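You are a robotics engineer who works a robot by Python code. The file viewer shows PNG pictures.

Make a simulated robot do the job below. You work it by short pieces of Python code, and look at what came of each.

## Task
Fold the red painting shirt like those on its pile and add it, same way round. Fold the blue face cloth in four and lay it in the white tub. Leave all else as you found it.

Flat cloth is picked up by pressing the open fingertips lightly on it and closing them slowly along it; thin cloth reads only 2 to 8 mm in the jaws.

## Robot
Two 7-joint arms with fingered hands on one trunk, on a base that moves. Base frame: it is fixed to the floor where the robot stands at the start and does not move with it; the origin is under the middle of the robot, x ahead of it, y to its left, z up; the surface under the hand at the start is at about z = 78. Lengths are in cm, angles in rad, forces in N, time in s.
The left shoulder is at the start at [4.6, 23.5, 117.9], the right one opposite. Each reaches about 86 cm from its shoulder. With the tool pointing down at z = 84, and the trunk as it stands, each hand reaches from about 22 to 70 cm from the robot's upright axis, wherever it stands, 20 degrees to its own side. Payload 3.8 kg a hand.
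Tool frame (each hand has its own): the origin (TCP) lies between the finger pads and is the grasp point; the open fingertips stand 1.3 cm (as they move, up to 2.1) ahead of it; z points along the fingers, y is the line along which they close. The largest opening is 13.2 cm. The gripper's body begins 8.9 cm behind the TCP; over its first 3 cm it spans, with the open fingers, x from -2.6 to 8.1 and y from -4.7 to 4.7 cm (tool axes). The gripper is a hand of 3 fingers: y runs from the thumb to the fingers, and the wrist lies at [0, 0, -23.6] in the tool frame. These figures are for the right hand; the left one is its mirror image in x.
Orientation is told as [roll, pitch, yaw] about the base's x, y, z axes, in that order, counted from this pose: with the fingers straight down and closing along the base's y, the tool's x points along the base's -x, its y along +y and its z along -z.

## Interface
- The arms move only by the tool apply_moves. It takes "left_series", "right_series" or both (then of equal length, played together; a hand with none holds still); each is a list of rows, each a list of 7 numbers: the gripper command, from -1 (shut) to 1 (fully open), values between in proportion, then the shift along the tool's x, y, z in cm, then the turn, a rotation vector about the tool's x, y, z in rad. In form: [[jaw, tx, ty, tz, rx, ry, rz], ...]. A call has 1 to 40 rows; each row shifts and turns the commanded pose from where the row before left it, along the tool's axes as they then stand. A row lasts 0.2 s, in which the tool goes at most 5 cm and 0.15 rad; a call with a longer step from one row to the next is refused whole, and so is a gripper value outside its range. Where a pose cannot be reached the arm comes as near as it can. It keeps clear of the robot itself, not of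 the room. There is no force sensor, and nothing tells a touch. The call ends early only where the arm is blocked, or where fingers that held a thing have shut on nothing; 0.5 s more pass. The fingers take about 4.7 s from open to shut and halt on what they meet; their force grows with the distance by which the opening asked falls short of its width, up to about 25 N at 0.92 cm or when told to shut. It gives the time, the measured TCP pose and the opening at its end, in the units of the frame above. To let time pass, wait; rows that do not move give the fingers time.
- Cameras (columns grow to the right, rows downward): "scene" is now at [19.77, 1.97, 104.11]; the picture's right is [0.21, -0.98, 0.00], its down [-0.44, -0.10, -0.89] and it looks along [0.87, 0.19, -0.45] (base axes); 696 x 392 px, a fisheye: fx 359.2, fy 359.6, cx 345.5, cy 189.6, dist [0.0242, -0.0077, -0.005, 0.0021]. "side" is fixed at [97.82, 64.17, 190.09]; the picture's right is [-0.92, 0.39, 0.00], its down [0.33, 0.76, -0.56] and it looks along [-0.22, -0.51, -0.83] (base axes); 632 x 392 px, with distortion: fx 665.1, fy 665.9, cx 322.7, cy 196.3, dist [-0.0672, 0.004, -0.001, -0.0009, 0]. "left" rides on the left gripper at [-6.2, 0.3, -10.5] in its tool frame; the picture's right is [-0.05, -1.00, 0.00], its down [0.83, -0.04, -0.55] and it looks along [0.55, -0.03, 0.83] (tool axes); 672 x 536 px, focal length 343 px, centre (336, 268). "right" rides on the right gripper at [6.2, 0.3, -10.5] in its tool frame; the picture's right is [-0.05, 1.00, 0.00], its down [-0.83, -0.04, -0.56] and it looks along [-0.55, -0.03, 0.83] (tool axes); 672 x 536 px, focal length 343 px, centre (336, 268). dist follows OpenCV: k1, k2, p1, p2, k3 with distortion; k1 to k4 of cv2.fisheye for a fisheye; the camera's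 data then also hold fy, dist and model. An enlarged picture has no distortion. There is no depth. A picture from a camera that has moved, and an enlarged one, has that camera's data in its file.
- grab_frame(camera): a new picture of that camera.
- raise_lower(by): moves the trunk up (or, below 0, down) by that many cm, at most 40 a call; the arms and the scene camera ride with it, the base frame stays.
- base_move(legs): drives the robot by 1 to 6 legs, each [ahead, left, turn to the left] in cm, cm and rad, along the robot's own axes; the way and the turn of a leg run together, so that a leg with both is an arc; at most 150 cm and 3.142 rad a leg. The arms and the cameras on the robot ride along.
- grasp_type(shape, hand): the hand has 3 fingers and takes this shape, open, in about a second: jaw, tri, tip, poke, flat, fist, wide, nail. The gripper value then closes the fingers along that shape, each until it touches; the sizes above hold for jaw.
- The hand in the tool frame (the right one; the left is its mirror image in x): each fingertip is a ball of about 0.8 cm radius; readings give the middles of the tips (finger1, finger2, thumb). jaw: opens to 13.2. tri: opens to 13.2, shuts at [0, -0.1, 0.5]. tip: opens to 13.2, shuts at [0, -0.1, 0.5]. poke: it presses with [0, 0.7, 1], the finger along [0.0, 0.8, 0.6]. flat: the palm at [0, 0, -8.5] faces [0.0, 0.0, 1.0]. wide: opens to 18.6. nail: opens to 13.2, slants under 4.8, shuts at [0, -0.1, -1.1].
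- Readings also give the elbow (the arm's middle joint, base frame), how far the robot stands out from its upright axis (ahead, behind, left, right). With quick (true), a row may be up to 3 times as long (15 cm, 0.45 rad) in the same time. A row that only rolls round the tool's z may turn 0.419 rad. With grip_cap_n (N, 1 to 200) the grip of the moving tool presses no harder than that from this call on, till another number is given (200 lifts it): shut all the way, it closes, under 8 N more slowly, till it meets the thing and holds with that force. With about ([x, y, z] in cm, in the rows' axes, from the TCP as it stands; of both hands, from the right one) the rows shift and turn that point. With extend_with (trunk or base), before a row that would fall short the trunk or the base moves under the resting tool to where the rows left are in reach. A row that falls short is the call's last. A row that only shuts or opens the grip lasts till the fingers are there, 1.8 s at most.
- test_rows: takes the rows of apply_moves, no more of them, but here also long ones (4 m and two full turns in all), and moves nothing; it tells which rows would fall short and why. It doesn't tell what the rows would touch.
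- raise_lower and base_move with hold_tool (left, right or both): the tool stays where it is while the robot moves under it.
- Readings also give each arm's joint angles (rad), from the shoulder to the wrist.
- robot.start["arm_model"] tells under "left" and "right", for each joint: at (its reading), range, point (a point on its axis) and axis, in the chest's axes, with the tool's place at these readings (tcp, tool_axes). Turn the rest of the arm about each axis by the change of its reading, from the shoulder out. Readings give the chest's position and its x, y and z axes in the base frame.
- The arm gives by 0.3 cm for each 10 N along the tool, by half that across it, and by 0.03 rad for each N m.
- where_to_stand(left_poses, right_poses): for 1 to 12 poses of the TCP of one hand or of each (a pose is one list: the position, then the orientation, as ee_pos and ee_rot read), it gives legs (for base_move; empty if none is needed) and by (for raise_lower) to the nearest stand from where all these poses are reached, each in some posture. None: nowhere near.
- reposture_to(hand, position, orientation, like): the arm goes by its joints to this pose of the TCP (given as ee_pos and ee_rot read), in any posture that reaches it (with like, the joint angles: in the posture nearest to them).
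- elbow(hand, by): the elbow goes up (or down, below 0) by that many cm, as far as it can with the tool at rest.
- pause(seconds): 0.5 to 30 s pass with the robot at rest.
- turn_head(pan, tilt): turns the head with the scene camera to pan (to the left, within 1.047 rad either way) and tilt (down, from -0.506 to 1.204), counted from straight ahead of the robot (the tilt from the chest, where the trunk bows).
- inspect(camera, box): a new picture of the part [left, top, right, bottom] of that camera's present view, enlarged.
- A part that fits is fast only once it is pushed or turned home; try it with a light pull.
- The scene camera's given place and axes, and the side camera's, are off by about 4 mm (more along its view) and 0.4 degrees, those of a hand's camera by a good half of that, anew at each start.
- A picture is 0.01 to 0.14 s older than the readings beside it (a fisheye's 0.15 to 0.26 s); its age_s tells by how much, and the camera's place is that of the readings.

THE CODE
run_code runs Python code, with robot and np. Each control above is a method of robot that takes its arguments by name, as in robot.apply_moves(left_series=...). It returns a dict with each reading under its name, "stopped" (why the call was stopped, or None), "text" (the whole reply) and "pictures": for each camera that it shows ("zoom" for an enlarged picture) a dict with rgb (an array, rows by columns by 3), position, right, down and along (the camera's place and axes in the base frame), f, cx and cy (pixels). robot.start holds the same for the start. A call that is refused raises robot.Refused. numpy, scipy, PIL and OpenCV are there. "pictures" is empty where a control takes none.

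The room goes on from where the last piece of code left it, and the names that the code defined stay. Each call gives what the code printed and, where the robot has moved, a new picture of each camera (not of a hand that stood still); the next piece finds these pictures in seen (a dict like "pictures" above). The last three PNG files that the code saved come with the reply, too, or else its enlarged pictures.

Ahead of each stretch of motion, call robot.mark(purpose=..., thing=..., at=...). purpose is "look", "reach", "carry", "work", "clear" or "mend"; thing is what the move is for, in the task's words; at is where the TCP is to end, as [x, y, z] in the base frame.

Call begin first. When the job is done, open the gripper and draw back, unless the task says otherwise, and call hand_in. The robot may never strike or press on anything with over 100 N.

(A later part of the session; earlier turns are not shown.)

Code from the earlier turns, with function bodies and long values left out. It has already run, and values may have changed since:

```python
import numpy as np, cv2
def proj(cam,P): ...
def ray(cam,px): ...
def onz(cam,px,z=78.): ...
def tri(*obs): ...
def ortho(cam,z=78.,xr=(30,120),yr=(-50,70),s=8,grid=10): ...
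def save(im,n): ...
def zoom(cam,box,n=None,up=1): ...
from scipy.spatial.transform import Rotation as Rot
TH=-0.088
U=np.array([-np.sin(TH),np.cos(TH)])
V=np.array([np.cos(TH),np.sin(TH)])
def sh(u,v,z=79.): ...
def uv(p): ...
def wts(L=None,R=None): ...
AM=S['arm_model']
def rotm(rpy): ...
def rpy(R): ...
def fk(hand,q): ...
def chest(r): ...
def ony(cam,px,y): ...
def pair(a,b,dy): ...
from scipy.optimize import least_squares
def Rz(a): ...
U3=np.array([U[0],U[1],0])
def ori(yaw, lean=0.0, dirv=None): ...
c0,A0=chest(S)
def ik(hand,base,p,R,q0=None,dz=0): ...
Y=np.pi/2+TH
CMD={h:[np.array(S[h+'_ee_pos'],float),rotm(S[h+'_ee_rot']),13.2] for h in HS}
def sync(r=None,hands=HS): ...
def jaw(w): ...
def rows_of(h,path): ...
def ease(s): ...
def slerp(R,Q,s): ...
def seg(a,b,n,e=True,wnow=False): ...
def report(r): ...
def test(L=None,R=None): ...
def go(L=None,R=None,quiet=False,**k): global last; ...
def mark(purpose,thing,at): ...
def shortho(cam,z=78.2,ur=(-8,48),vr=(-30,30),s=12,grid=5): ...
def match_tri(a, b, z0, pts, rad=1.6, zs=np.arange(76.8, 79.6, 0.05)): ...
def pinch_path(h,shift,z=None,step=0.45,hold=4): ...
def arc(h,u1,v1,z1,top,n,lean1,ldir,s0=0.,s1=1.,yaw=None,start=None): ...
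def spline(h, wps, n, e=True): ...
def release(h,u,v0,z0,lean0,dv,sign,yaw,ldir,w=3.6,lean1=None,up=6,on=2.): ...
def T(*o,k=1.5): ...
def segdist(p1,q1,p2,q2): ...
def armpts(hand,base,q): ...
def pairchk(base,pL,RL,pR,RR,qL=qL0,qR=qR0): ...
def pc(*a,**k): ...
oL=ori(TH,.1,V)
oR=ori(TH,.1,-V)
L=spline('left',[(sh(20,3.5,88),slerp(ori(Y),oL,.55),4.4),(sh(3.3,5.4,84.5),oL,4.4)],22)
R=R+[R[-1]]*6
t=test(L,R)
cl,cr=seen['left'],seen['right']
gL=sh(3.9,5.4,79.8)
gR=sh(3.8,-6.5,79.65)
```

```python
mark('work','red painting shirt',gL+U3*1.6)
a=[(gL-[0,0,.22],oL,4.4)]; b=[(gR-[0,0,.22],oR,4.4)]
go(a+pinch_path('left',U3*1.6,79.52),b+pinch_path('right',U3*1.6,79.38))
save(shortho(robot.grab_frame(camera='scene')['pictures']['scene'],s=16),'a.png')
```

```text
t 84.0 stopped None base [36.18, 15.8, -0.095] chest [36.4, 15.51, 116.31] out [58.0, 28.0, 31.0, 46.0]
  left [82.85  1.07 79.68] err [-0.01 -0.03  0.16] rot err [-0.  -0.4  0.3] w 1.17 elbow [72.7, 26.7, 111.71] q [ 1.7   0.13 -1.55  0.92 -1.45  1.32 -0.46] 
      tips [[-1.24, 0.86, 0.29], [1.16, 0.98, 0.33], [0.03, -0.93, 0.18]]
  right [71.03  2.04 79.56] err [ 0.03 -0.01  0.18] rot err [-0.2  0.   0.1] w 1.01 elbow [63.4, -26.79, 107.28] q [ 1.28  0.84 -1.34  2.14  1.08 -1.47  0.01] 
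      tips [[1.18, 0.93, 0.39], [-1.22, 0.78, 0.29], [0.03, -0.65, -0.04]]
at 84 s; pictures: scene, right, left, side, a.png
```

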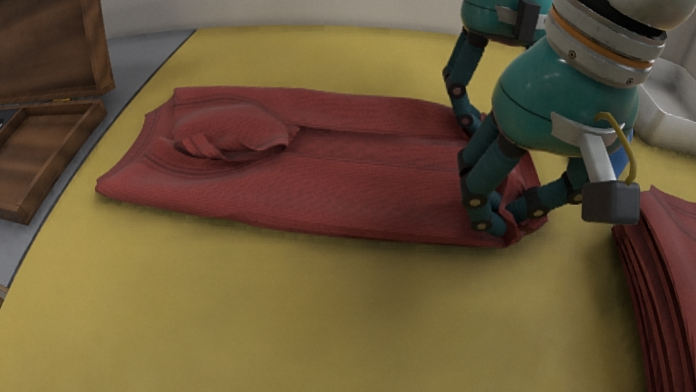

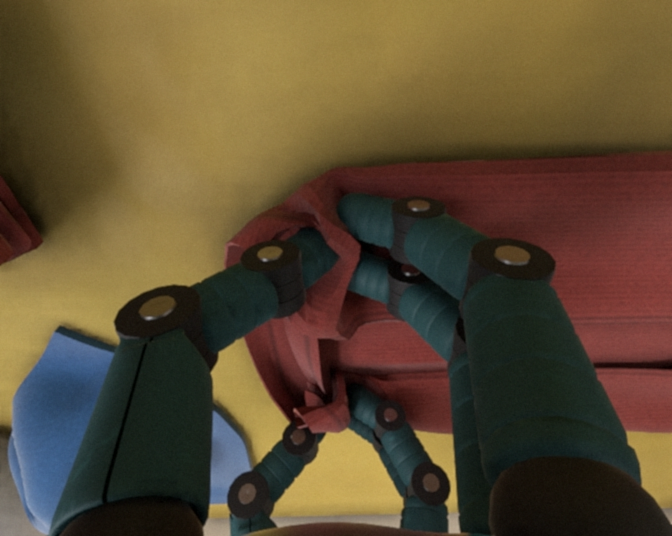

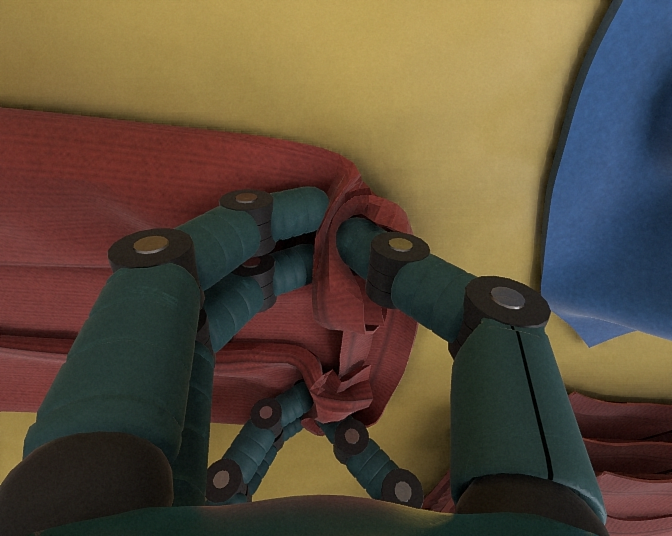

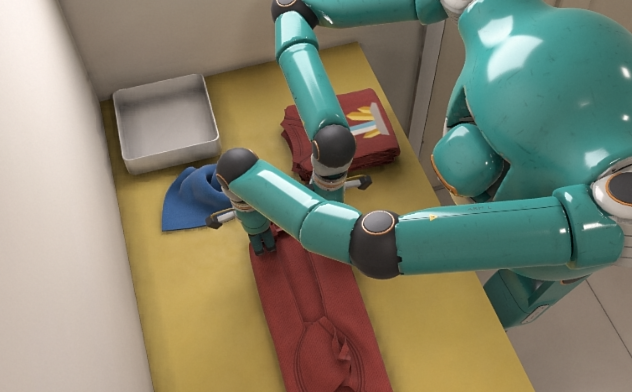

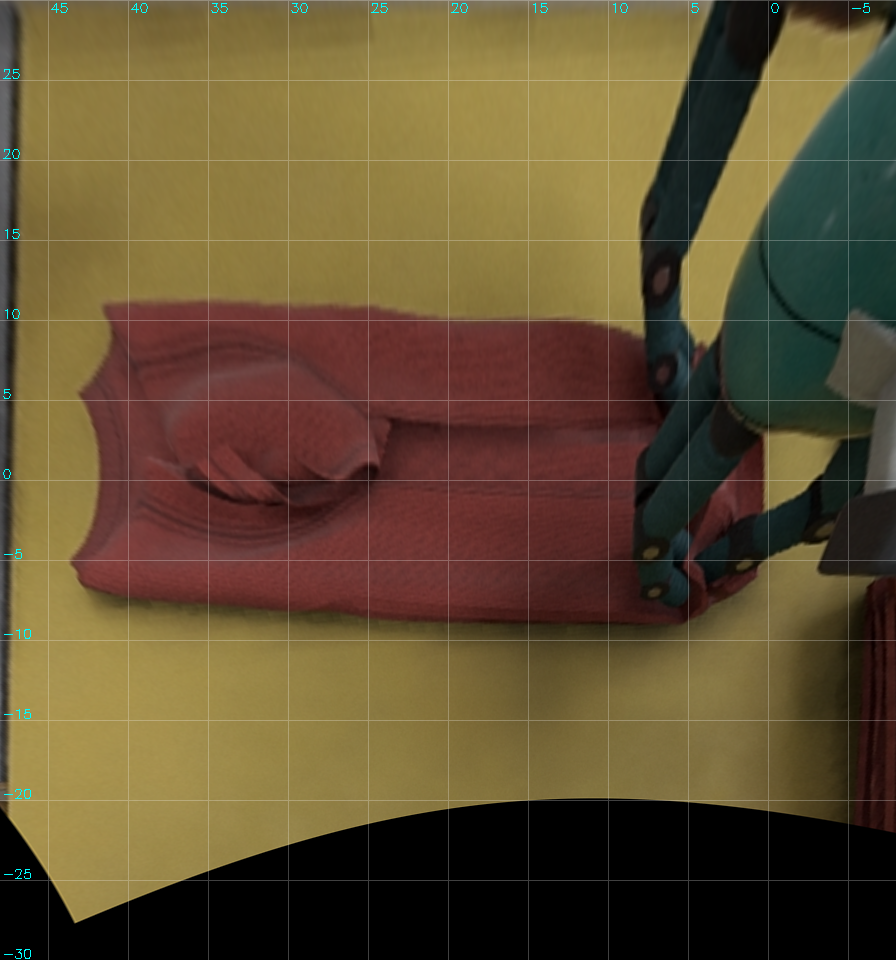

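```python
def o2(side,lu,lv=.1):
    d=V*lv*side+U*lu; return ori(TH,np.linalg.norm(d),d)
W=[(7.0,83,0,0),(10.3,87,.1,.03),(15.3,90.2,.3,.07),(21,91,.5,.1),(27.5,88.7,.75,.12),(33,85,.95,.12)]
L=spline('left',[(sh(u,5.45+2.0*k,z),o2(1,l),0) for u,z,k,l in W],26)
R=spline('right',[(sh(u-.1,-6.55+1.8*k,z),o2(-1,l),0) for u,z,k,l in W],26)
L2=seg(L[-1],(sh(36.5,7.5,82.5),o2(1,.12),0),5); R2=seg(R[-1],(sh(36.5,-4.7,82.5),o2(-1,.12),0),5)
t=test(L+L2,R+R2)
if 'every row' in t['text']:
    mark('work','red painting shirt',sh(36,7.5,82.5))
    go(L,R)
    save(shortho(robot.grab_frame(camera='scene')['pictures']['scene'],s=16),'a.png')
```

```text
every row is in reach
left fingertips at the last pose, as now bent (base frame): [[88.9, 32.6, 82.0], [86.6, 32.9, 82.2], [87.6, 30.9, 82.4]]
right fingertips at the last pose, as now bent (base frame): [[74.4, 33.8, 82.0], [76.8, 33.5, 82.3], [75.5, 32.2, 82.6]]
t 89.7 stopped None base [36.18, 15.8, -0.095] chest [36.45, 15.51, 116.31] out [60.0, 28.0, 48.0, 32.0]
  left [87.29 28.4  85.06] err [0.07 0.07 0.06] rot err [-0.2 -0.1 -0.4] w 1.17 elbow [71.78, 53.5, 116.48] q [ 1.56  0.99 -1.47  1.56 -1.41  1.26 -0.71] 
      tips [[-1.24, 0.86, 0.29], [1.16, 0.98, 0.33], [0.03, -0.93, 0.18]]
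  right [75.07 29.35 85.01] err [-0.    0.05  0.01] rot err [ 0.3 -0.2  0. ] w 0.82 elbow [68.2, 2.9, 110.91] q [ 1.69 -0.04 -1.33  1.23  1.28 -1.62  0.03] 
      tips [[1.16, 0.62, 0.27], [-1.2, 0.76, 0.23], [0.0, -0.48, -0.02]]
at 90 s; pictures: scene, right, left, side, a.png
```

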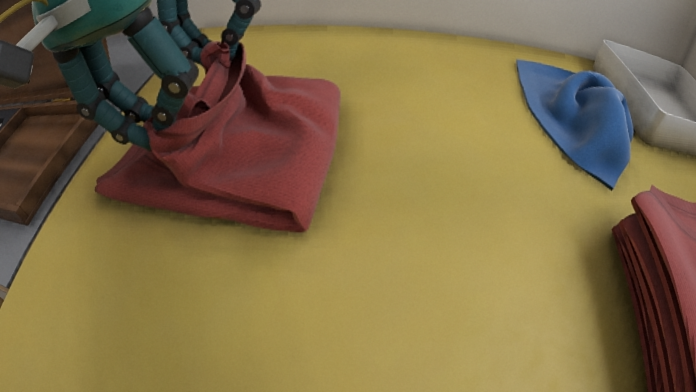

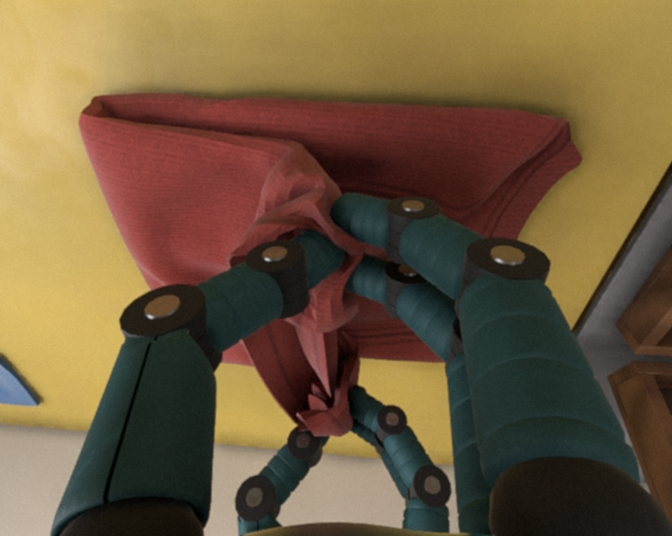

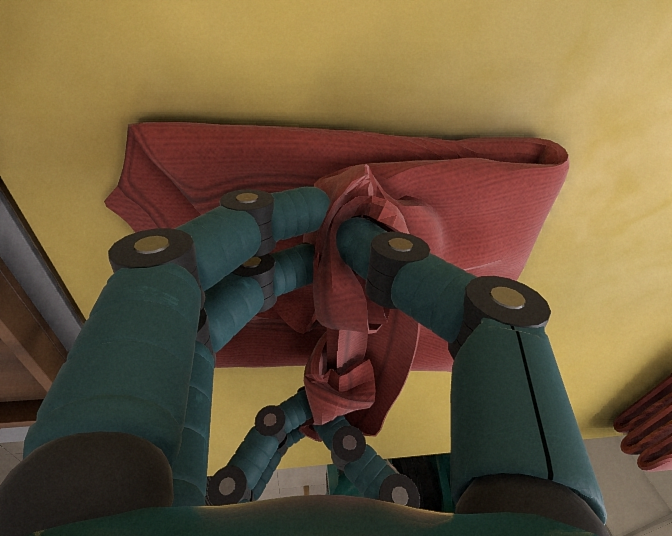

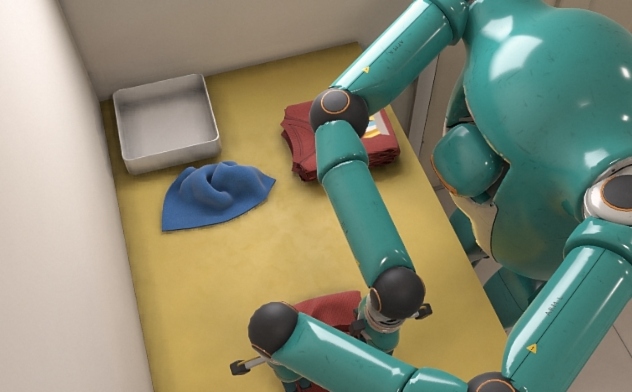

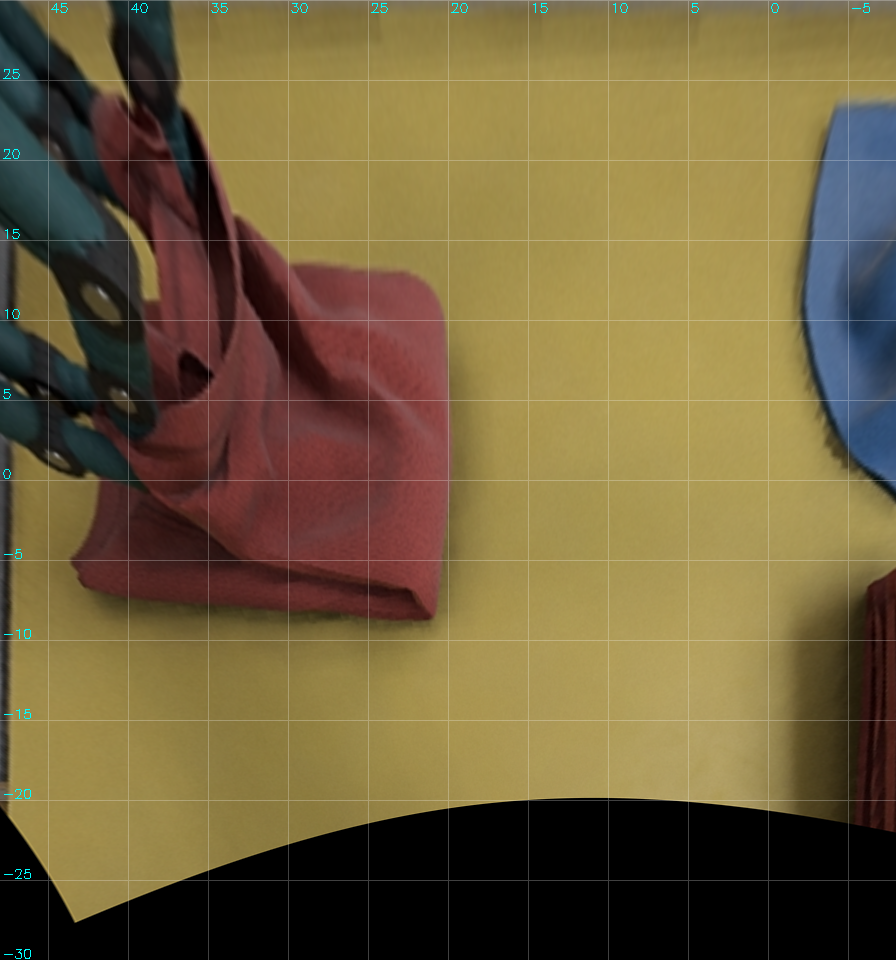

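```python
L=seg(CMD['left'],(sh(36.6,7.7,82.3),o2(1,.3),0),7); R=seg(CMD['right'],(sh(36.6,-5.0,82.2),o2(-1,.27),0),7)
t=test(L,R)
if 'every row' in t['text']:
    go(L,R)
    save(shortho(robot.grab_frame(camera='scene')['pictures']['scene'],s=16),'a.png')
    za=zoom('scene',[70,40,350,250],'b.png',1.5)
```

```text
every row is in reach
left fingertips at the last pose, as now bent (base frame): [[89.1, 32.6, 81.7], [86.8, 32.9, 81.9], [87.8, 31.0, 82.4]]
right fingertips at the last pose, as now bent (base frame): [[74.1, 33.7, 81.6], [76.5, 33.5, 81.9], [75.2, 32.5, 82.3]]
t 91.6 stopped None base [36.18, 15.8, -0.095] chest [36.44, 15.54, 116.31] out [60.0, 28.0, 52.0, 32.0]
  left [87.85 31.97 82.31] err [-0.04  0.09  0.01] rot err [-0.3 -0.2  0. ] w 1.13 elbow [69.3, 57.41, 114.11] q [ 1.41  1.09 -1.39  1.51 -1.29  1.14 -0.95] 
      tips [[-1.12, 0.8, 0.32], [1.21, 0.86, 0.31], [-0.01, -1.04, 0.19]]
  right [75.23 33.03 82.19] err [-0.01  0.03 -0.01] rot err [0.2 0.3 0.2] w 0.82 elbow [62.6, 12.2, 110.51] q [ 1.75 -0.37 -1.37  0.66  1.28 -1.64 -0.19] 
      tips [[1.16, 0.62, 0.27], [-1.2, 0.76, 0.23], [0.0, -0.48, -0.02]]
at 92 s; pictures: scene, right, left, side, a.png, b.png
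```

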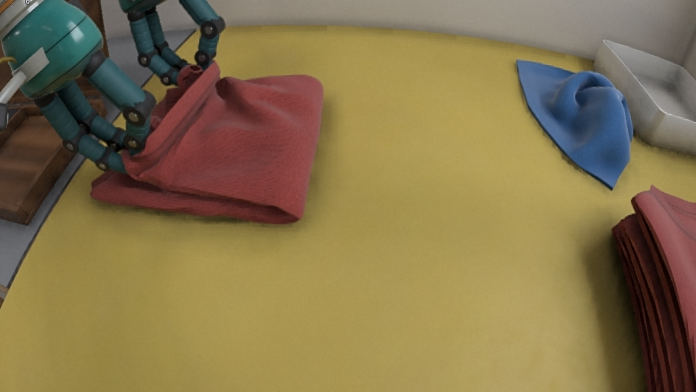

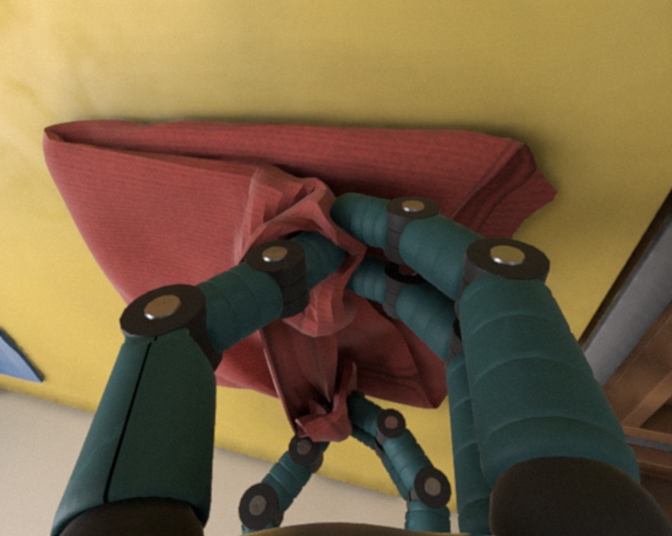

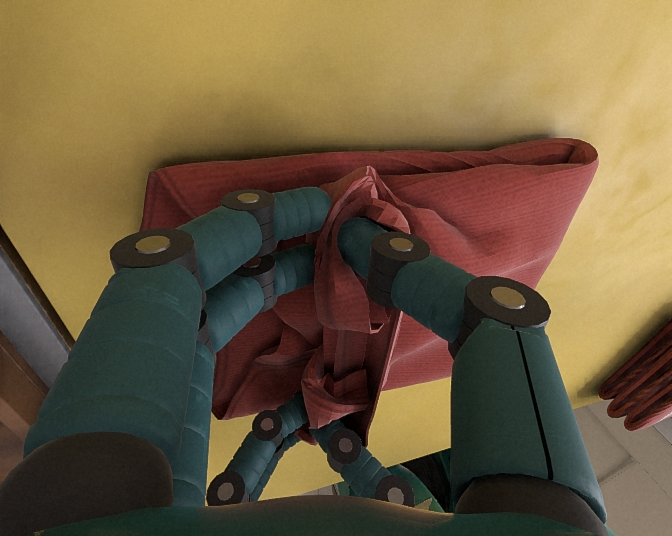

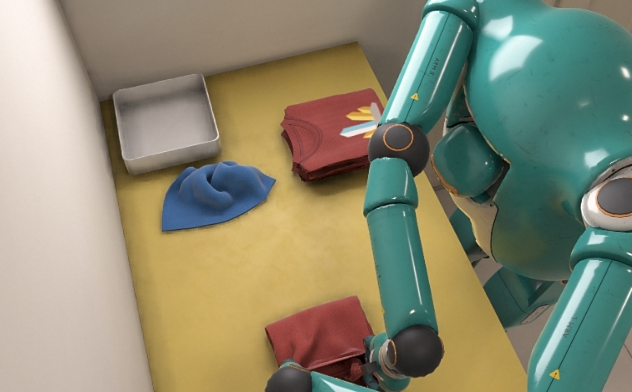

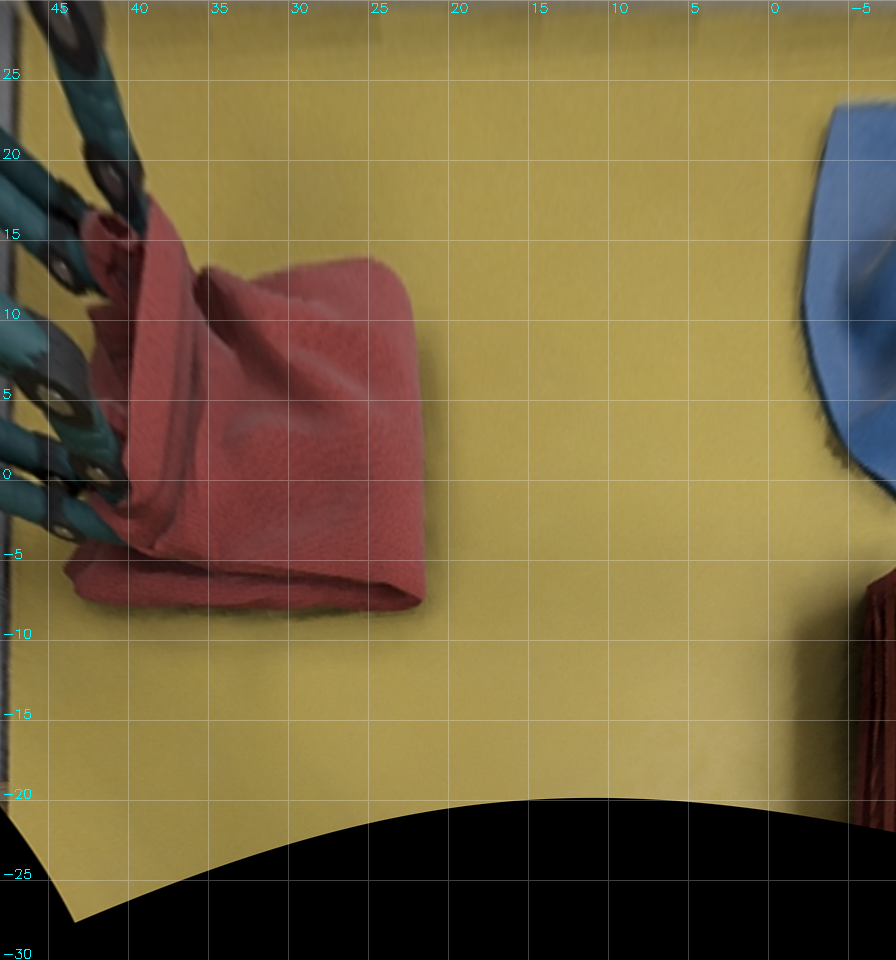

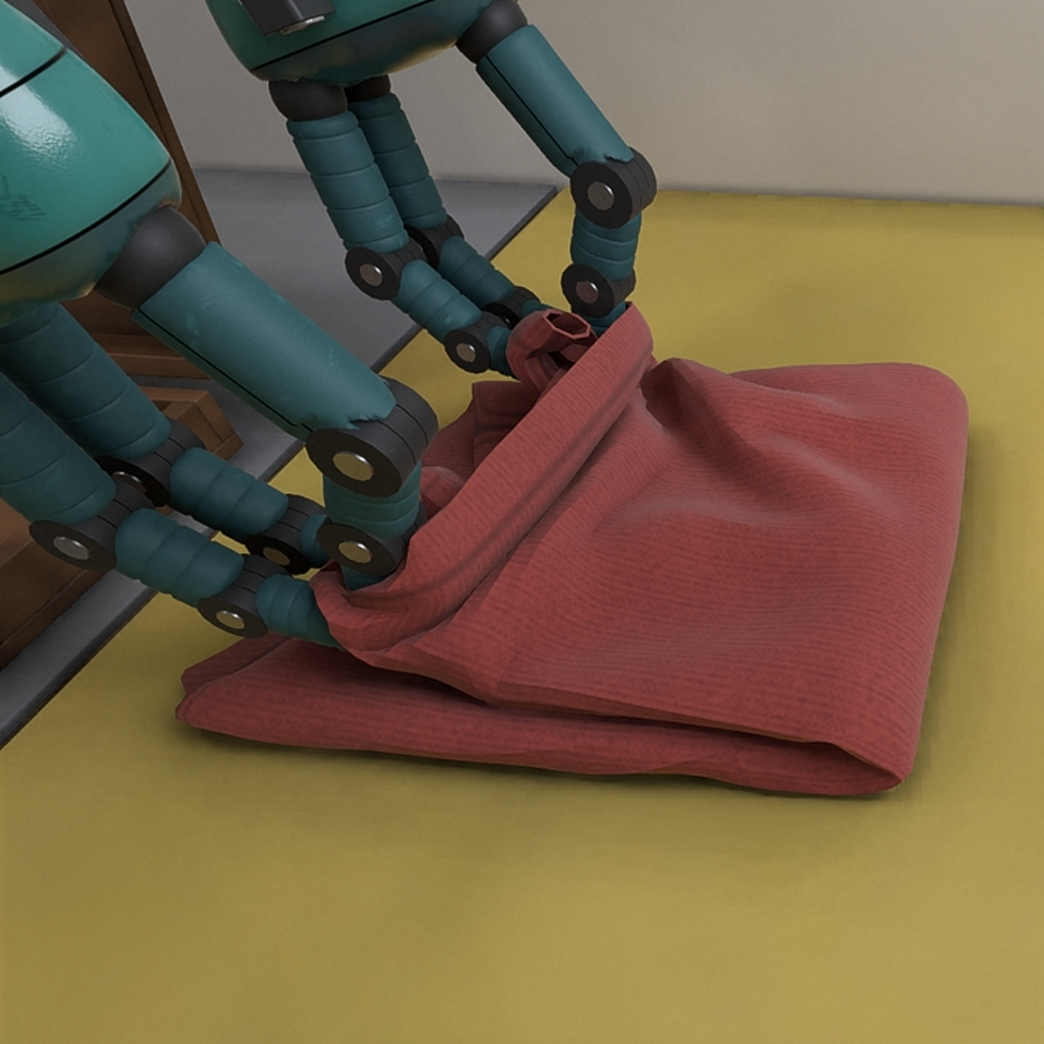

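```python
def rel(h,side,v,z0):
    a=seg(CMD[h],(sh(38.7,v,z0),o2(side,.17),3.6),7,e=False)
    b=seg(a[-1],(sh(42.8,v,z0+.1),o2(side,0.0),3.6),7,e=False)
    c=seg(b[-1],(sh(43.5,v,z0+5),o2(side,-.08),3.6),6)
    return a+b+c
L=rel('left',1,7.7,82.3); R=rel('right',-1,-5.0,82.2)
t=test(L,R)
if 'every row' in t['text']:
    mark('clear','red painting shirt',L[-1][0])
    go(L,R)
    save(shortho(robot.grab_frame(camera='scene')['pictures']['scene'],s=16),'a.png')
    za=zoom('scene',[70,40,350,250],'b.png',1.5)
```

```text
every row is in reach
left fingertips at the last pose, as now bent (base frame): [[89.8, 39.5, 87.0], [87.4, 39.8, 87.2], [88.5, 37.8, 87.1]]
right fingertips at the last pose, as now bent (base frame): [[74.7, 40.7, 86.8], [77.1, 40.5, 87.1], [75.8, 39.4, 87.2]]
t 96.1 stopped None base [36.18, 15.81, -0.093] chest [36.49, 15.49, 116.28] out [60.0, 28.0, 52.0, 32.0]
  left [88.56 38.82 87.33] err [0.07 0.07 0.03] rot err [-0.2  0.  -0.2] w 3.51 elbow [69.91, 56.69, 118.78] q [ 1.6   1.13 -1.5   1.57 -1.48  1.42 -0.8 ] 
      tips [[-1.12, 2.63, 0.49], [1.21, 2.65, 0.49], [0.04, -2.7, 0.43]]
  right [75.85 39.9  87.2 ] err [0.01 0.03 0.  ] rot err [ 0.2 -0.1  0. ] w 3.55 elbow [65.08, 9.48, 112.41] q [ 1.79 -0.25 -1.24  0.89  1.29 -1.44 -0.08] 
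      tips [[1.17, 2.7, 0.5], [-1.19, 2.61, 0.46], [0.02, -2.69, 0.39]]
at 96 s; pictures: scene, right, left, side, a.png, b.png
```

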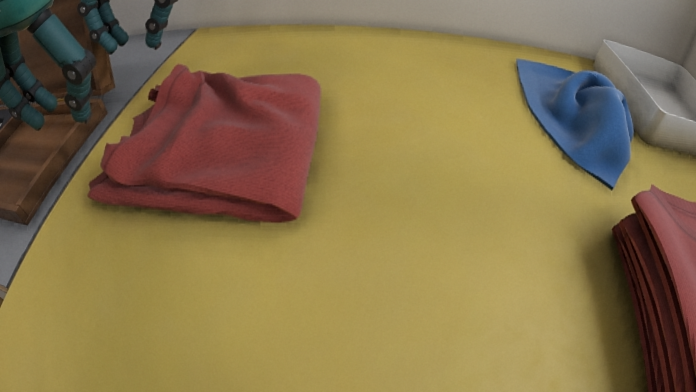

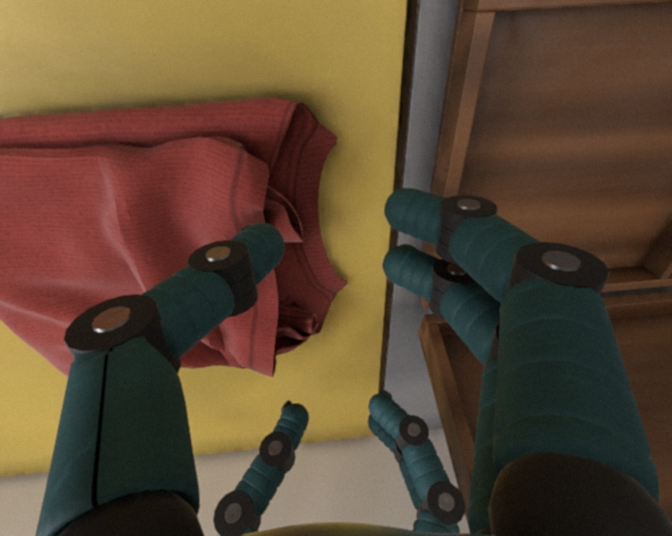

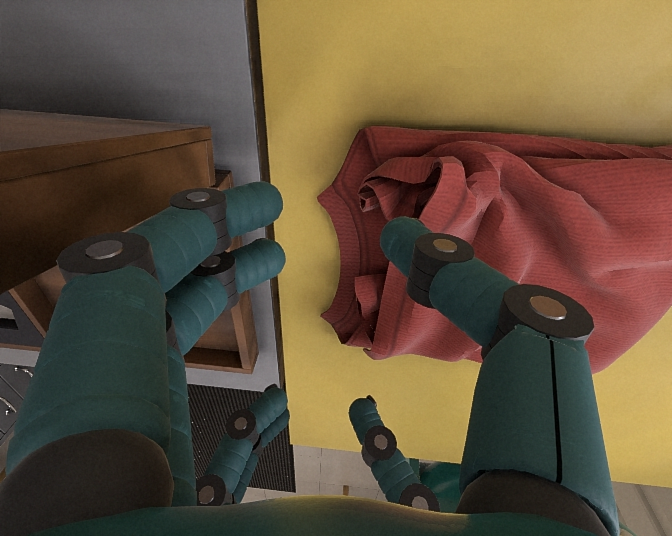

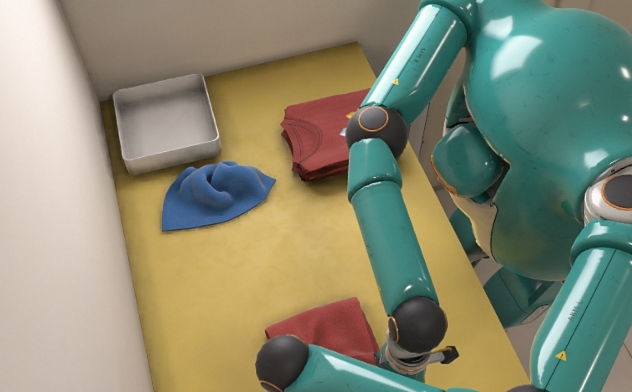

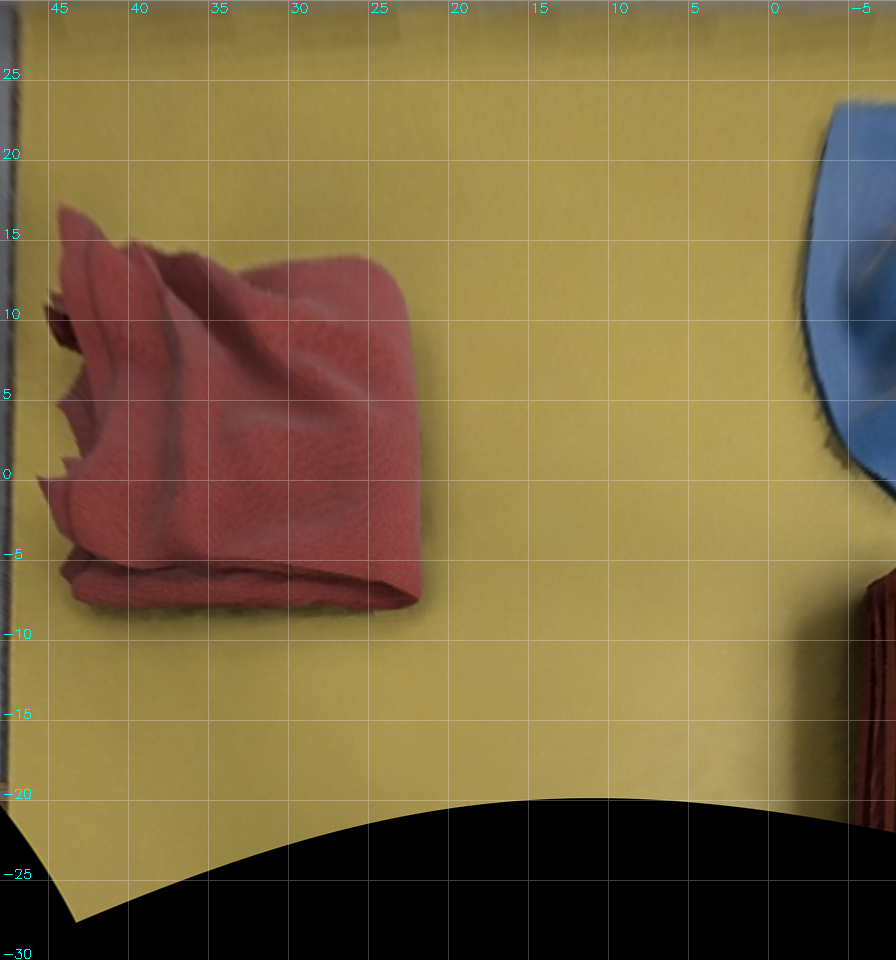

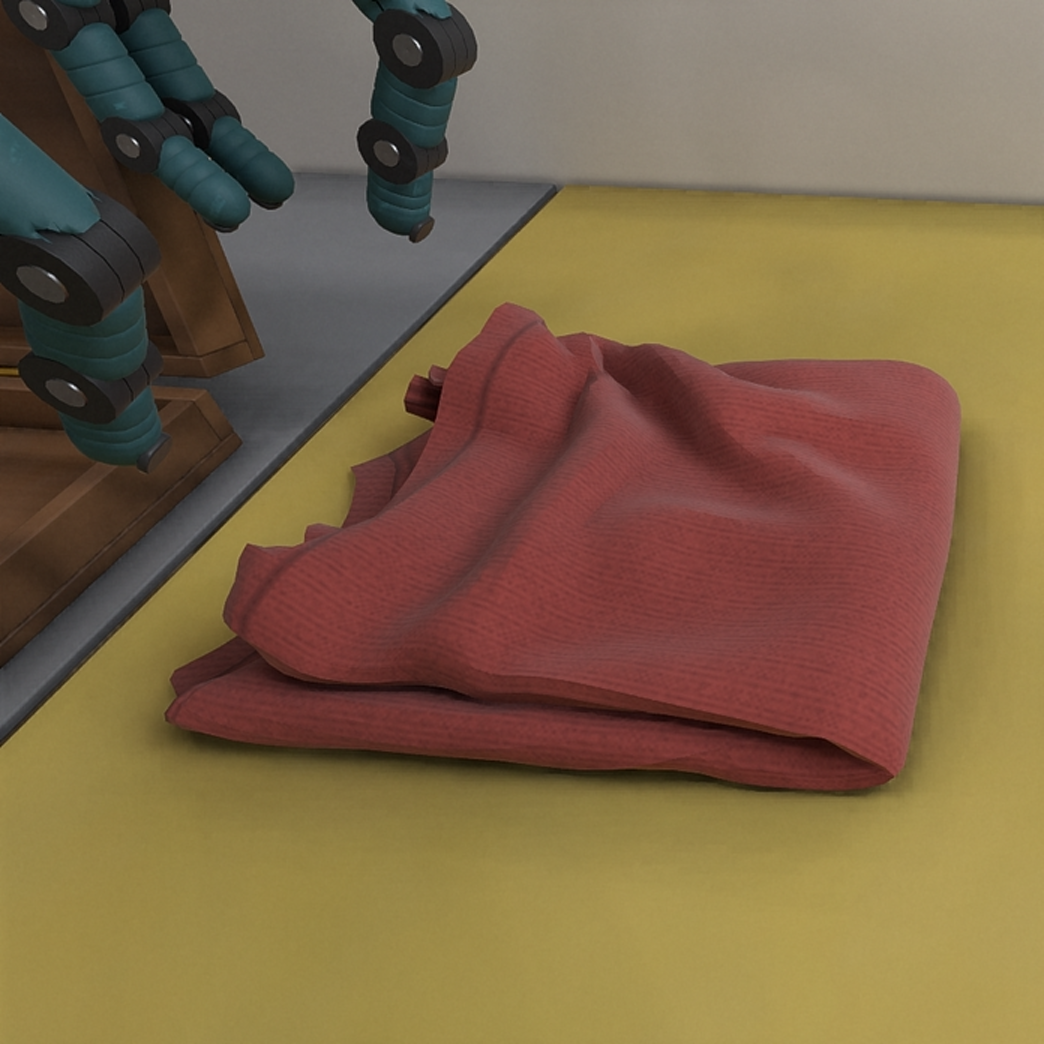

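```python
cl,cr,cs,cd=seen['left'],seen['right'],seen['scene'],seen['side']
print('lid low corner',T((cs,(115,92)),(cr,(420,316)),k=1),'box far corner',T((cs,(105,103)),(cl,(231,172)),k=1))
print('fold near',T((cs,(299,216)),(cd,(358,298)),k=1),'fold far',T((cs,(320,88)),(cd,(264,331)),k=1))
print([k for k in t.keys()])
def ik_sw(hand,base,p,R,q0,ez=None):
    B=Rz(base[2]); c=B@c0+np.array([base[0],base[1],0]); A=B@A0
    pl=A.T@(p-c); Rl=A.T@R; rg=np.array(AM[hand]['range']); q0=np.clip(q0,rg[:,0]+.05,rg[:,1]-.05)
    def f(q):
        a,b,pts,_=fk(hand,q); e=c+A@pts[3]
        return np.r_[a-pl,20*Rot.from_matrix(b@Rl.T).as_rotvec(),0.02*(e[2]-ez)]
    s=least_squares(f,q0,bounds=(rg[:,0]+.03,rg[:,1]-.03)); _,_,pts,_=fk(hand,s.x)
    return round(float(np.linalg.norm(s.fun[:6])),2),s.x,c+A@pts[3]
wall=lambda x:-39.8-0.083*x
for base in [(20,3,-.09),(14,10,-.25),(18,16,-.5),(22,22,-.7)]:
    print(base)
    for n,pR,pL,l in [('start',(73,-23,106),(74,-11.5,106),.0),('end',(50,-21.2,86),(51,-9.5,86),.0)]:
        for ez in (0,12):
            wz=pR[2]+23.6; z=(wz+118)/2+ez
            e,q,el=ik_sw('right',base,np.array(pR,float),ori(Y,l,-V),np.array([1.5,.7,-1.35,1.7,1.4,-1.4,-1.8]),z)
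            eL,qL,elL=ik_sw('left',base,np.array(pL,float),ori(Y,.2,U),np.array([1.5,.7,-1.5,1.3,-1.4,1.3,.8]),z)
            print('  ',n,ez,'R',e,el,'gap',round(el[1]-7.5-wall(el[0]),1),q,'L',eL,round(qL[3],2))
```

```text
lid low corner (array([50.56,  9.44, 78.53]), [0.3, 0.3]) box far corner (array([50.09,  6.6 , 79.17]), [0.12, 0.12])
fold near (array([21.6 , -7.71, 78.63]), [0.09, 0.09]) fold far (array([22.5 , 10.35, 78.51]), [0.01, 0.01])
['stopped', 'text', 'every row is in reach', 'left fingertips at the last pose, as now bent (base frame)', 'right fingertips at the last pose, as now bent (base frame)', 'pictures']
(20, 3, -0.09)
   start 0 R 0.0 [ 48.54 -39.17 123.8 ] gap -2.8 [ 1.79  1.   -1.18  1.36  1.71 -1.75 -2.37] L 0.0 0.85
   start 12 R 0.0 [ 46.06 -34.43 135.8 ] gap 1.7 [ 2.34  0.96 -2.16  1.36  2.29 -1.3  -2.58] L 0.0 0.84
   end 0 R 0.0 [ 38.98 -48.69 113.8 ] gap -13.2 [ 1.2   1.27 -1.15  2.38  1.35 -1.45 -1.77] L 0.0 1.92
   end 12 R 0.0 [ 42.36 -45.18 125.8 ] gap -9.4 [ 1.89  1.28 -1.98  2.38  1.41 -1.01 -1.68] L 0.0 1.92
(14, 10, -0.25)
   start 0 R 0.19 [ 43.37 -22.31 123.96] gap 13.6 [ 1.93  0.52 -1.24  0.43  1.58 -1.75 -2.97] L 1.18 0.19
   start 12 R 0.19 [ 43.3  -22.32 124.3 ] gap 13.6 [ 1.95  0.53 -1.33  0.43  1.66 -1.73 -2.97] L 1.18 0.19
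   end 0 R 0.0 [ 28.83 -41.91 113.8 ] gap -7.2 [ 1.32  1.15 -1.19  1.98  1.43 -1.44 -2.18] L 0.0 1.66
   end 12 R 0.0 [ 31.95 -38.73 125.8 ] gap -3.8 [ 1.92  1.14 -1.97  1.98  1.65 -0.99 -2.17] L 0.0 1.65
(18, 16, -0.5)
   start 0 R 2.77 [ 39.9  -19.76 123.87] gap 15.8 [ 1.95  0.43 -1.24  0.55  1.58 -1.66 -2.97] L 0.0 0.82
   start 12 R 2.77 [ 39.89 -19.76 123.9 ] gap 15.8 [ 1.95  0.43 -1.25  0.55  1.58 -1.65 -2.97] L 0.0 0.81
   end 0 R 0.0 [ 24.41 -36.1  113.8 ] gap -1.8 [ 1.42  1.01 -1.25  1.83  1.44 -1.44 -2.43] L 0.0 1.76
   end 12 R 0.0 [ 27.89 -33.21 125.8 ] gap 1.4 [ 1.95  0.99 -1.98  1.83  1.75 -0.98 -2.44] L 0.0 1.76
(22, 22, -0.7)
   start 0 R 5.2 [ 37.34 -15.93 123.91] gap 19.5 [ 1.97  0.38 -1.27  0.64  1.58 -1.56 -2.97] L 0.0 1.07
   start 12 R 5.2 [ 37.34 -15.93 123.93] gap 19.5 [ 1.97  0.38 -1.27  0.64  1.58 -1.56 -2.97] L 0.0 1.06
   end 0 R 0.0 [ 21.5  -29.23 113.8 ] gap 4.9 [ 1.48  0.9  -1.28  1.66  1.46 -1.44 -2.68] L 0.0 1.76
   end 12 R 0.0 [ 25.42 -26.56 125.8 ] gap 7.9 [ 1.97  0.87 -2.01  1.66  1.86 -0.97 -2.73] L 0.0 1.76
at 96 s; pictures: none, as the robot has not moved
```

```python
import itertools,time
def evalpose(base,pR,pL,lean,dyR,dyL,latR=0.,latL=.16,ez=-2):
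    out={}
    for h,p,dy,lat,q0 in (('right',pR,dyR,latR,[1.5,.7,-1.35,1.5,1.4,-1.4,-2.2]),('left',pL,dyL,latL,[1.5,.7,-1.5,1.3,-1.4,1.3,.3])):
        d=-V*lean+U*lat+1e-9; R=ori(Y+dy,np.linalg.norm(d),d); p=np.array(p,float); w=p-23.6*R[:,2]
        e,q,el=ik_sw(h,base,p,R,np.array(q0),(w[2]+118)/2+ez); out[h]=(e,q,el,w)
    r,l=out['right'],out['left']
    return dict(e=r[0]+l[0],elR=round(r[1][3],2),elL=round(l[1][3],2),q7=round(r[1][6],2),q6=round(r[1][5],2),gap=round(r[2][1]-7.5-wall(r[2][0]),1),d=round(segdist(r[2],r[3],l[2],l[3]),1))
for base in [(16,20,-.65),(12,20,-.6),(14,24,-.7),(10,18,-.5),(18,24,-.75)]:
    print(base)
    for n,pR,pL,lean in [('pinch2',(54,0,80),(55,12,80),0.1),('start',(73,-23,106),(74,-11.5,106),.5),('mid',(58,-22,99),(59,-10.2,99),.3),('end',(50,-21.2,86),(51,-9.5,86),.2)]:
        print('   ',n,{k:float(v) for k,v in evalpose(base,pR,pL,lean,-.25,0).items()})
```

```text
(16, 20, -0.65)
    pinch2 {'e': 0.0, 'elR': 1.55, 'elL': 2.29, 'q7': -1.93, 'q6': -1.36, 'gap': 14.6, 'd': 15.8}
    start {'e': 0.0, 'elR': 0.67, 'elL': 1.32, 'q7': -2.81, 'q6': -1.31, 'gap': 16.1, 'd': 15.2}
    mid {'e': 0.0, 'elR': 1.47, 'elL': 1.68, 'q7': -2.44, 'q6': -1.43, 'gap': 5.0, 'd': 15.5}
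    end {'e': 0.0, 'elR': 1.71, 'elL': 1.76, 'q7': -2.34, 'q6': -1.34, 'gap': 2.6, 'd': 15.5}
(12, 20, -0.6)
    pinch2 {'e': 0.0, 'elR': 1.4, 'elL': 2.15, 'q7': -2.0, 'q6': -1.35, 'gap': 16.2, 'd': 15.8}
    start {'e': 0.58, 'elR': 0.3, 'elL': 1.09, 'q7': -2.97, 'q6': -1.19, 'gap': 21.2, 'd': 14.9}
    mid {'e': 0.0, 'elR': 1.33, 'elL': 1.53, 'q7': -2.48, 'q6': -1.43, 'gap': 6.3, 'd': 15.5}
    end {'e': 0.0, 'elR': 1.6, 'elL': 1.64, 'q7': -2.36, 'q6': -1.33, 'gap': 3.3, 'd': 15.5}
(14, 24, -0.7)
    pinch2 {'e': 0.0, 'elR': 1.39, 'elL': 2.18, 'q7': -2.11, 'q6': -1.35, 'gap': 18.6, 'd': 15.8}
    start {'e': 2.06, 'elR': 0.38, 'elL': 1.12, 'q7': -2.97, 'q6': -1.13, 'gap': 23.0, 'd': 14.8}
    mid {'e': 0.0, 'elR': 1.19, 'elL': 1.51, 'q7': -2.64, 'q6': -1.41, 'gap': 10.9, 'd': 15.5}
    end {'e': 0.0, 'elR': 1.47, 'elL': 1.6, 'q7': -2.52, 'q6': -1.32, 'gap': 7.8, 'd': 15.5}
(10, 18, -0.5)
    pinch2 {'e': 0.0, 'elR': 1.4, 'elL': 2.05, 'q7': -1.94, 'q6': -1.36, 'gap': 14.9, 'd': 15.8}
    start {'e': 0.0, 'elR': 0.38, 'elL': 0.93, 'q7': -2.95, 'q6': -1.36, 'gap': 19.3, 'd': 15.0}
    mid {'e': 0.0, 'elR': 1.4, 'elL': 1.45, 'q7': -2.4, 'q6': -1.44, 'gap': 3.8, 'd': 15.5}
    end {'e': 0.0, 'elR': 1.66, 'elL': 1.58, 'q7': -2.27, 'q6': -1.34, 'gap': 0.9, 'd': 15.5}
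(18, 24, -0.75)
    pinch2 {'e': 0.0, 'elR': 1.54, 'elL': 2.31, 'q7': -2.04, 'q6': -1.35, 'gap': 17.1, 'd': 15.8}
    start {'e': 0.61, 'elR': 0.47, 'elL': 1.33, 'q7': -2.97, 'q6': -1.2, 'gap': 21.6, 'd': 14.9}
    mid {'e': 0.0, 'elR': 1.34, 'elL': 1.64, 'q7': -2.6, 'q6': -1.42, 'gap': 9.7, 'd': 15.5}
    end {'e': 0.0, 'elR': 1.59, 'elL': 1.7, 'q7': -2.5, 'q6': -1.32, 'gap': 7.2, 'd': 15.5}
at 96 s; pictures: none, as the robot has not moved
```

```python
def o3(side,lu,yaw=TH-0.05,lv=.08):
    d=V*lv*side+U*lu+1e-9; return ori(yaw,np.linalg.norm(d),d)
gL=sh(22.35+1.3,7.3,80.1); gR=sh(21.75+1.3,-4.7,80.0)
mark('reach','red painting shirt',gL)
L=spline('left',[(gL+U3*2+[0,0,5.5],o3(1,-.13),3.6),(gL+[0,0,2.6],o3(1,-.15),3.6)],13)
R=spline('right',[(gR+U3*2+[0,0,5.5],o3(-1,-.13),3.6),(gR+[0,0,2.6],o3(-1,-.15),3.6)],13)
t=test(L,R)
if 'every row' in t['text']:
    go(L,R)
    cl=robot.grab_frame(camera='left')['pictures']['left']; cr=robot.grab_frame(camera='right')['pictures']['right']
    save(np.vstack([shortho(cl,z=79,ur=(10,48),vr=(0,16),s=24),shortho(cr,z=79,ur=(10,48),vr=(-14,2),s=24)]),'a.png')
```

```text
every row is in reach
left fingertips at the last pose, as now bent (base frame): [[87.9, 21.5, 82.5], [85.5, 21.8, 82.7], [86.0, 16.4, 82.0]]
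right fingertips at the last pose, as now bent (base frame): [[73.5, 22.3, 82.4], [75.9, 21.9, 82.6], [74.0, 16.9, 81.8]]
t 99.2 stopped None base [36.18, 15.8, -0.093] chest [36.46, 15.49, 116.32] out [59.0, 28.0, 36.0, 32.0]
  left [86.38 19.   82.73] err [ 0.03 -0.02  0.03] rot err [-0.6  0.5  0.1] w 3.51 elbow [75.29, 41.01, 114.89] q [ 1.66  0.6  -1.55  1.37 -1.55  1.43 -0.5 ] 
      tips [[-1.12, 2.63, 0.49], [1.21, 2.65, 0.49], [0.04, -2.7, 0.43]]
  right [74.28 19.43 82.58] err [-0.06 -0.04 -0.02] rot err [-0.4  0.1 -0.2] w 3.55 elbow [69.01, -13.51, 107.51] q [ 1.46  0.43 -1.32  1.8   1.17 -1.41  0.14] 
      tips [[1.17, 2.7, 0.5], [-1.19, 2.61, 0.46], [0.02, -2.69, 0.39]]
at 99 s; pictures: scene, right, left, side, a.png
```

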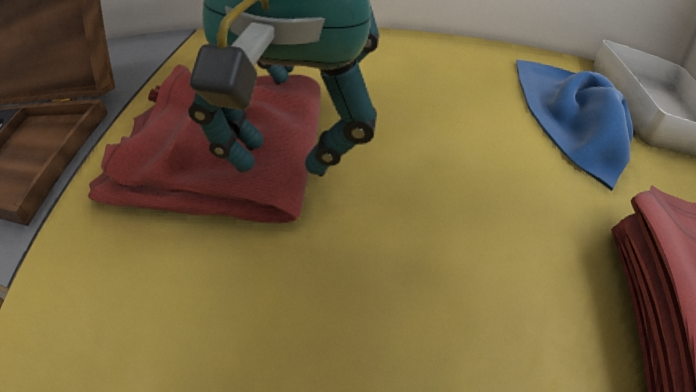

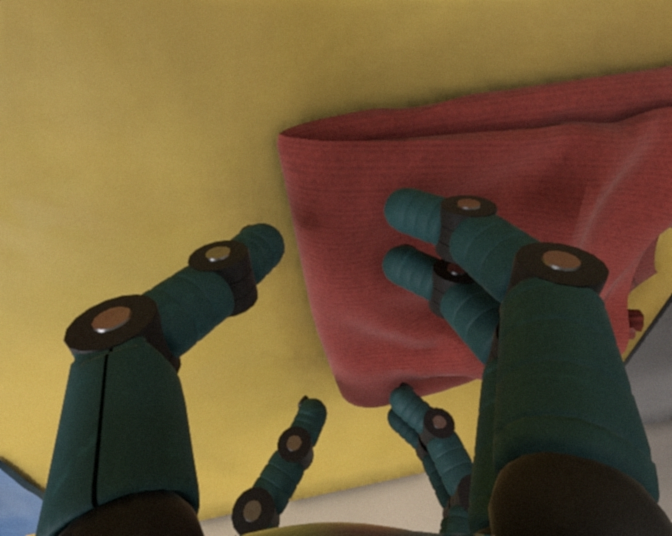

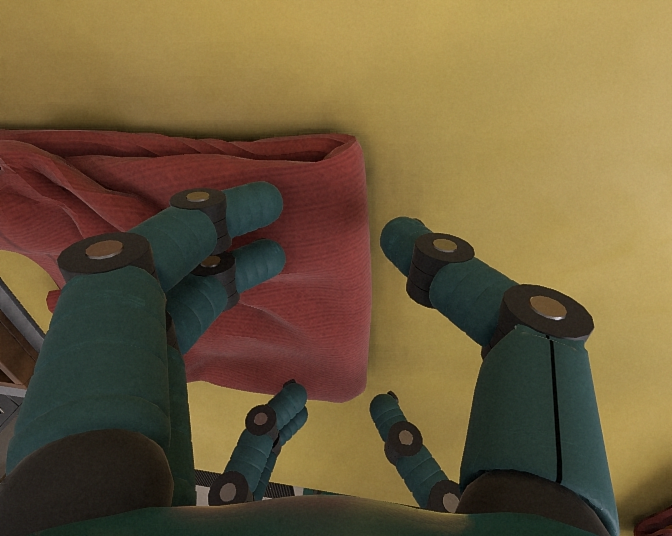

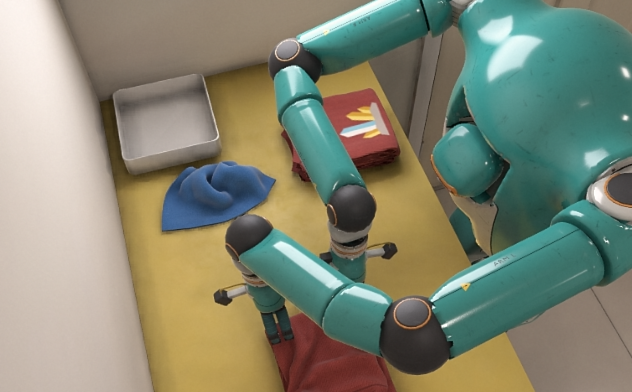

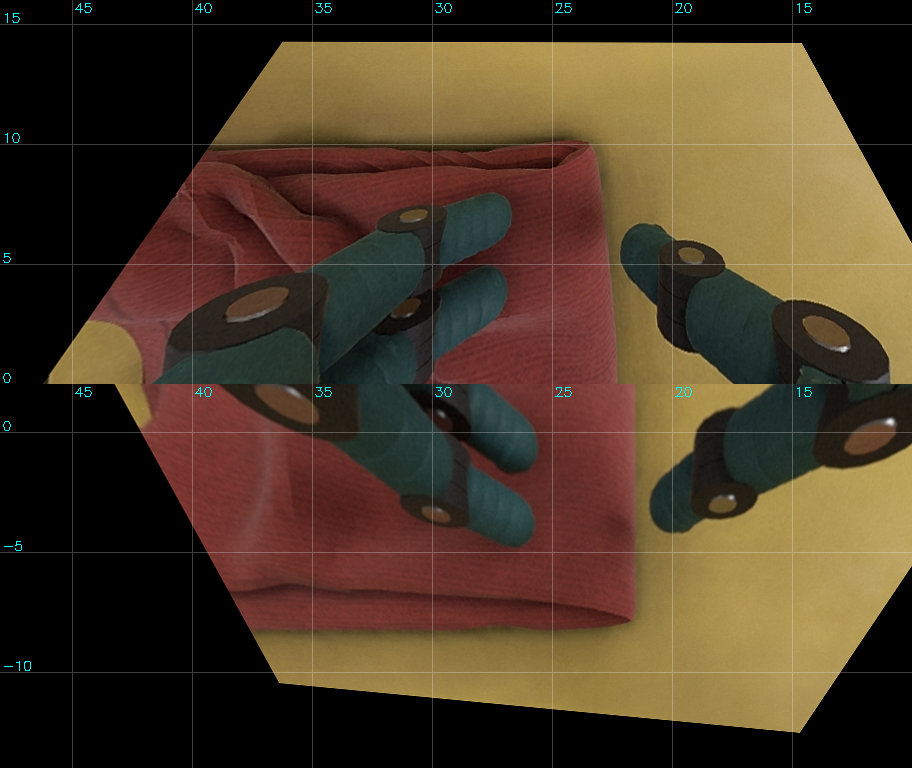

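```python
gL=sh(24.55,6.7,80.1); gR=sh(23.2,-4.9,79.85)
go(spline('left',[(gL+[0,0,1.3],o3(1,-.15),3.6),(gL,o3(1,-.15),3.6)],6),spline('right',[(gR+[0,0,1.3],o3(-1,-.15),3.6),(gR,o3(-1,-.15),3.6)],6))
```

```text
t 100.6 stopped None base [36.18, 15.8, -0.095] chest [36.44, 15.48, 116.32] out [59.0, 28.0, 37.0, 32.0]
  left [85.88 20.01 80.22] err [0.05 0.04 0.12] rot err [0.4 0.3 0. ] w 3.51 elbow [75.11, 41.49, 113.6] q [ 1.62  0.6  -1.57  1.38 -1.58  1.4  -0.49] 
      tips [[-1.12, 2.63, 0.49], [1.21, 2.65, 0.49], [0.04, -2.7, 0.43]]
  right [74.14 19.61 79.9 ] err [-0.02 -0.03  0.05] rot err [-0.4  0.2  0. ] w 3.59 elbow [68.5, -13.19, 105.99] q [ 1.42  0.41 -1.35  1.76  1.12 -1.37  0.13] 
      tips [[1.17, 2.7, 0.5], [-1.19, 2.61, 0.46], [0.02, -2.69, 0.39]]
at 101 s; pictures: scene, right, left, side
```

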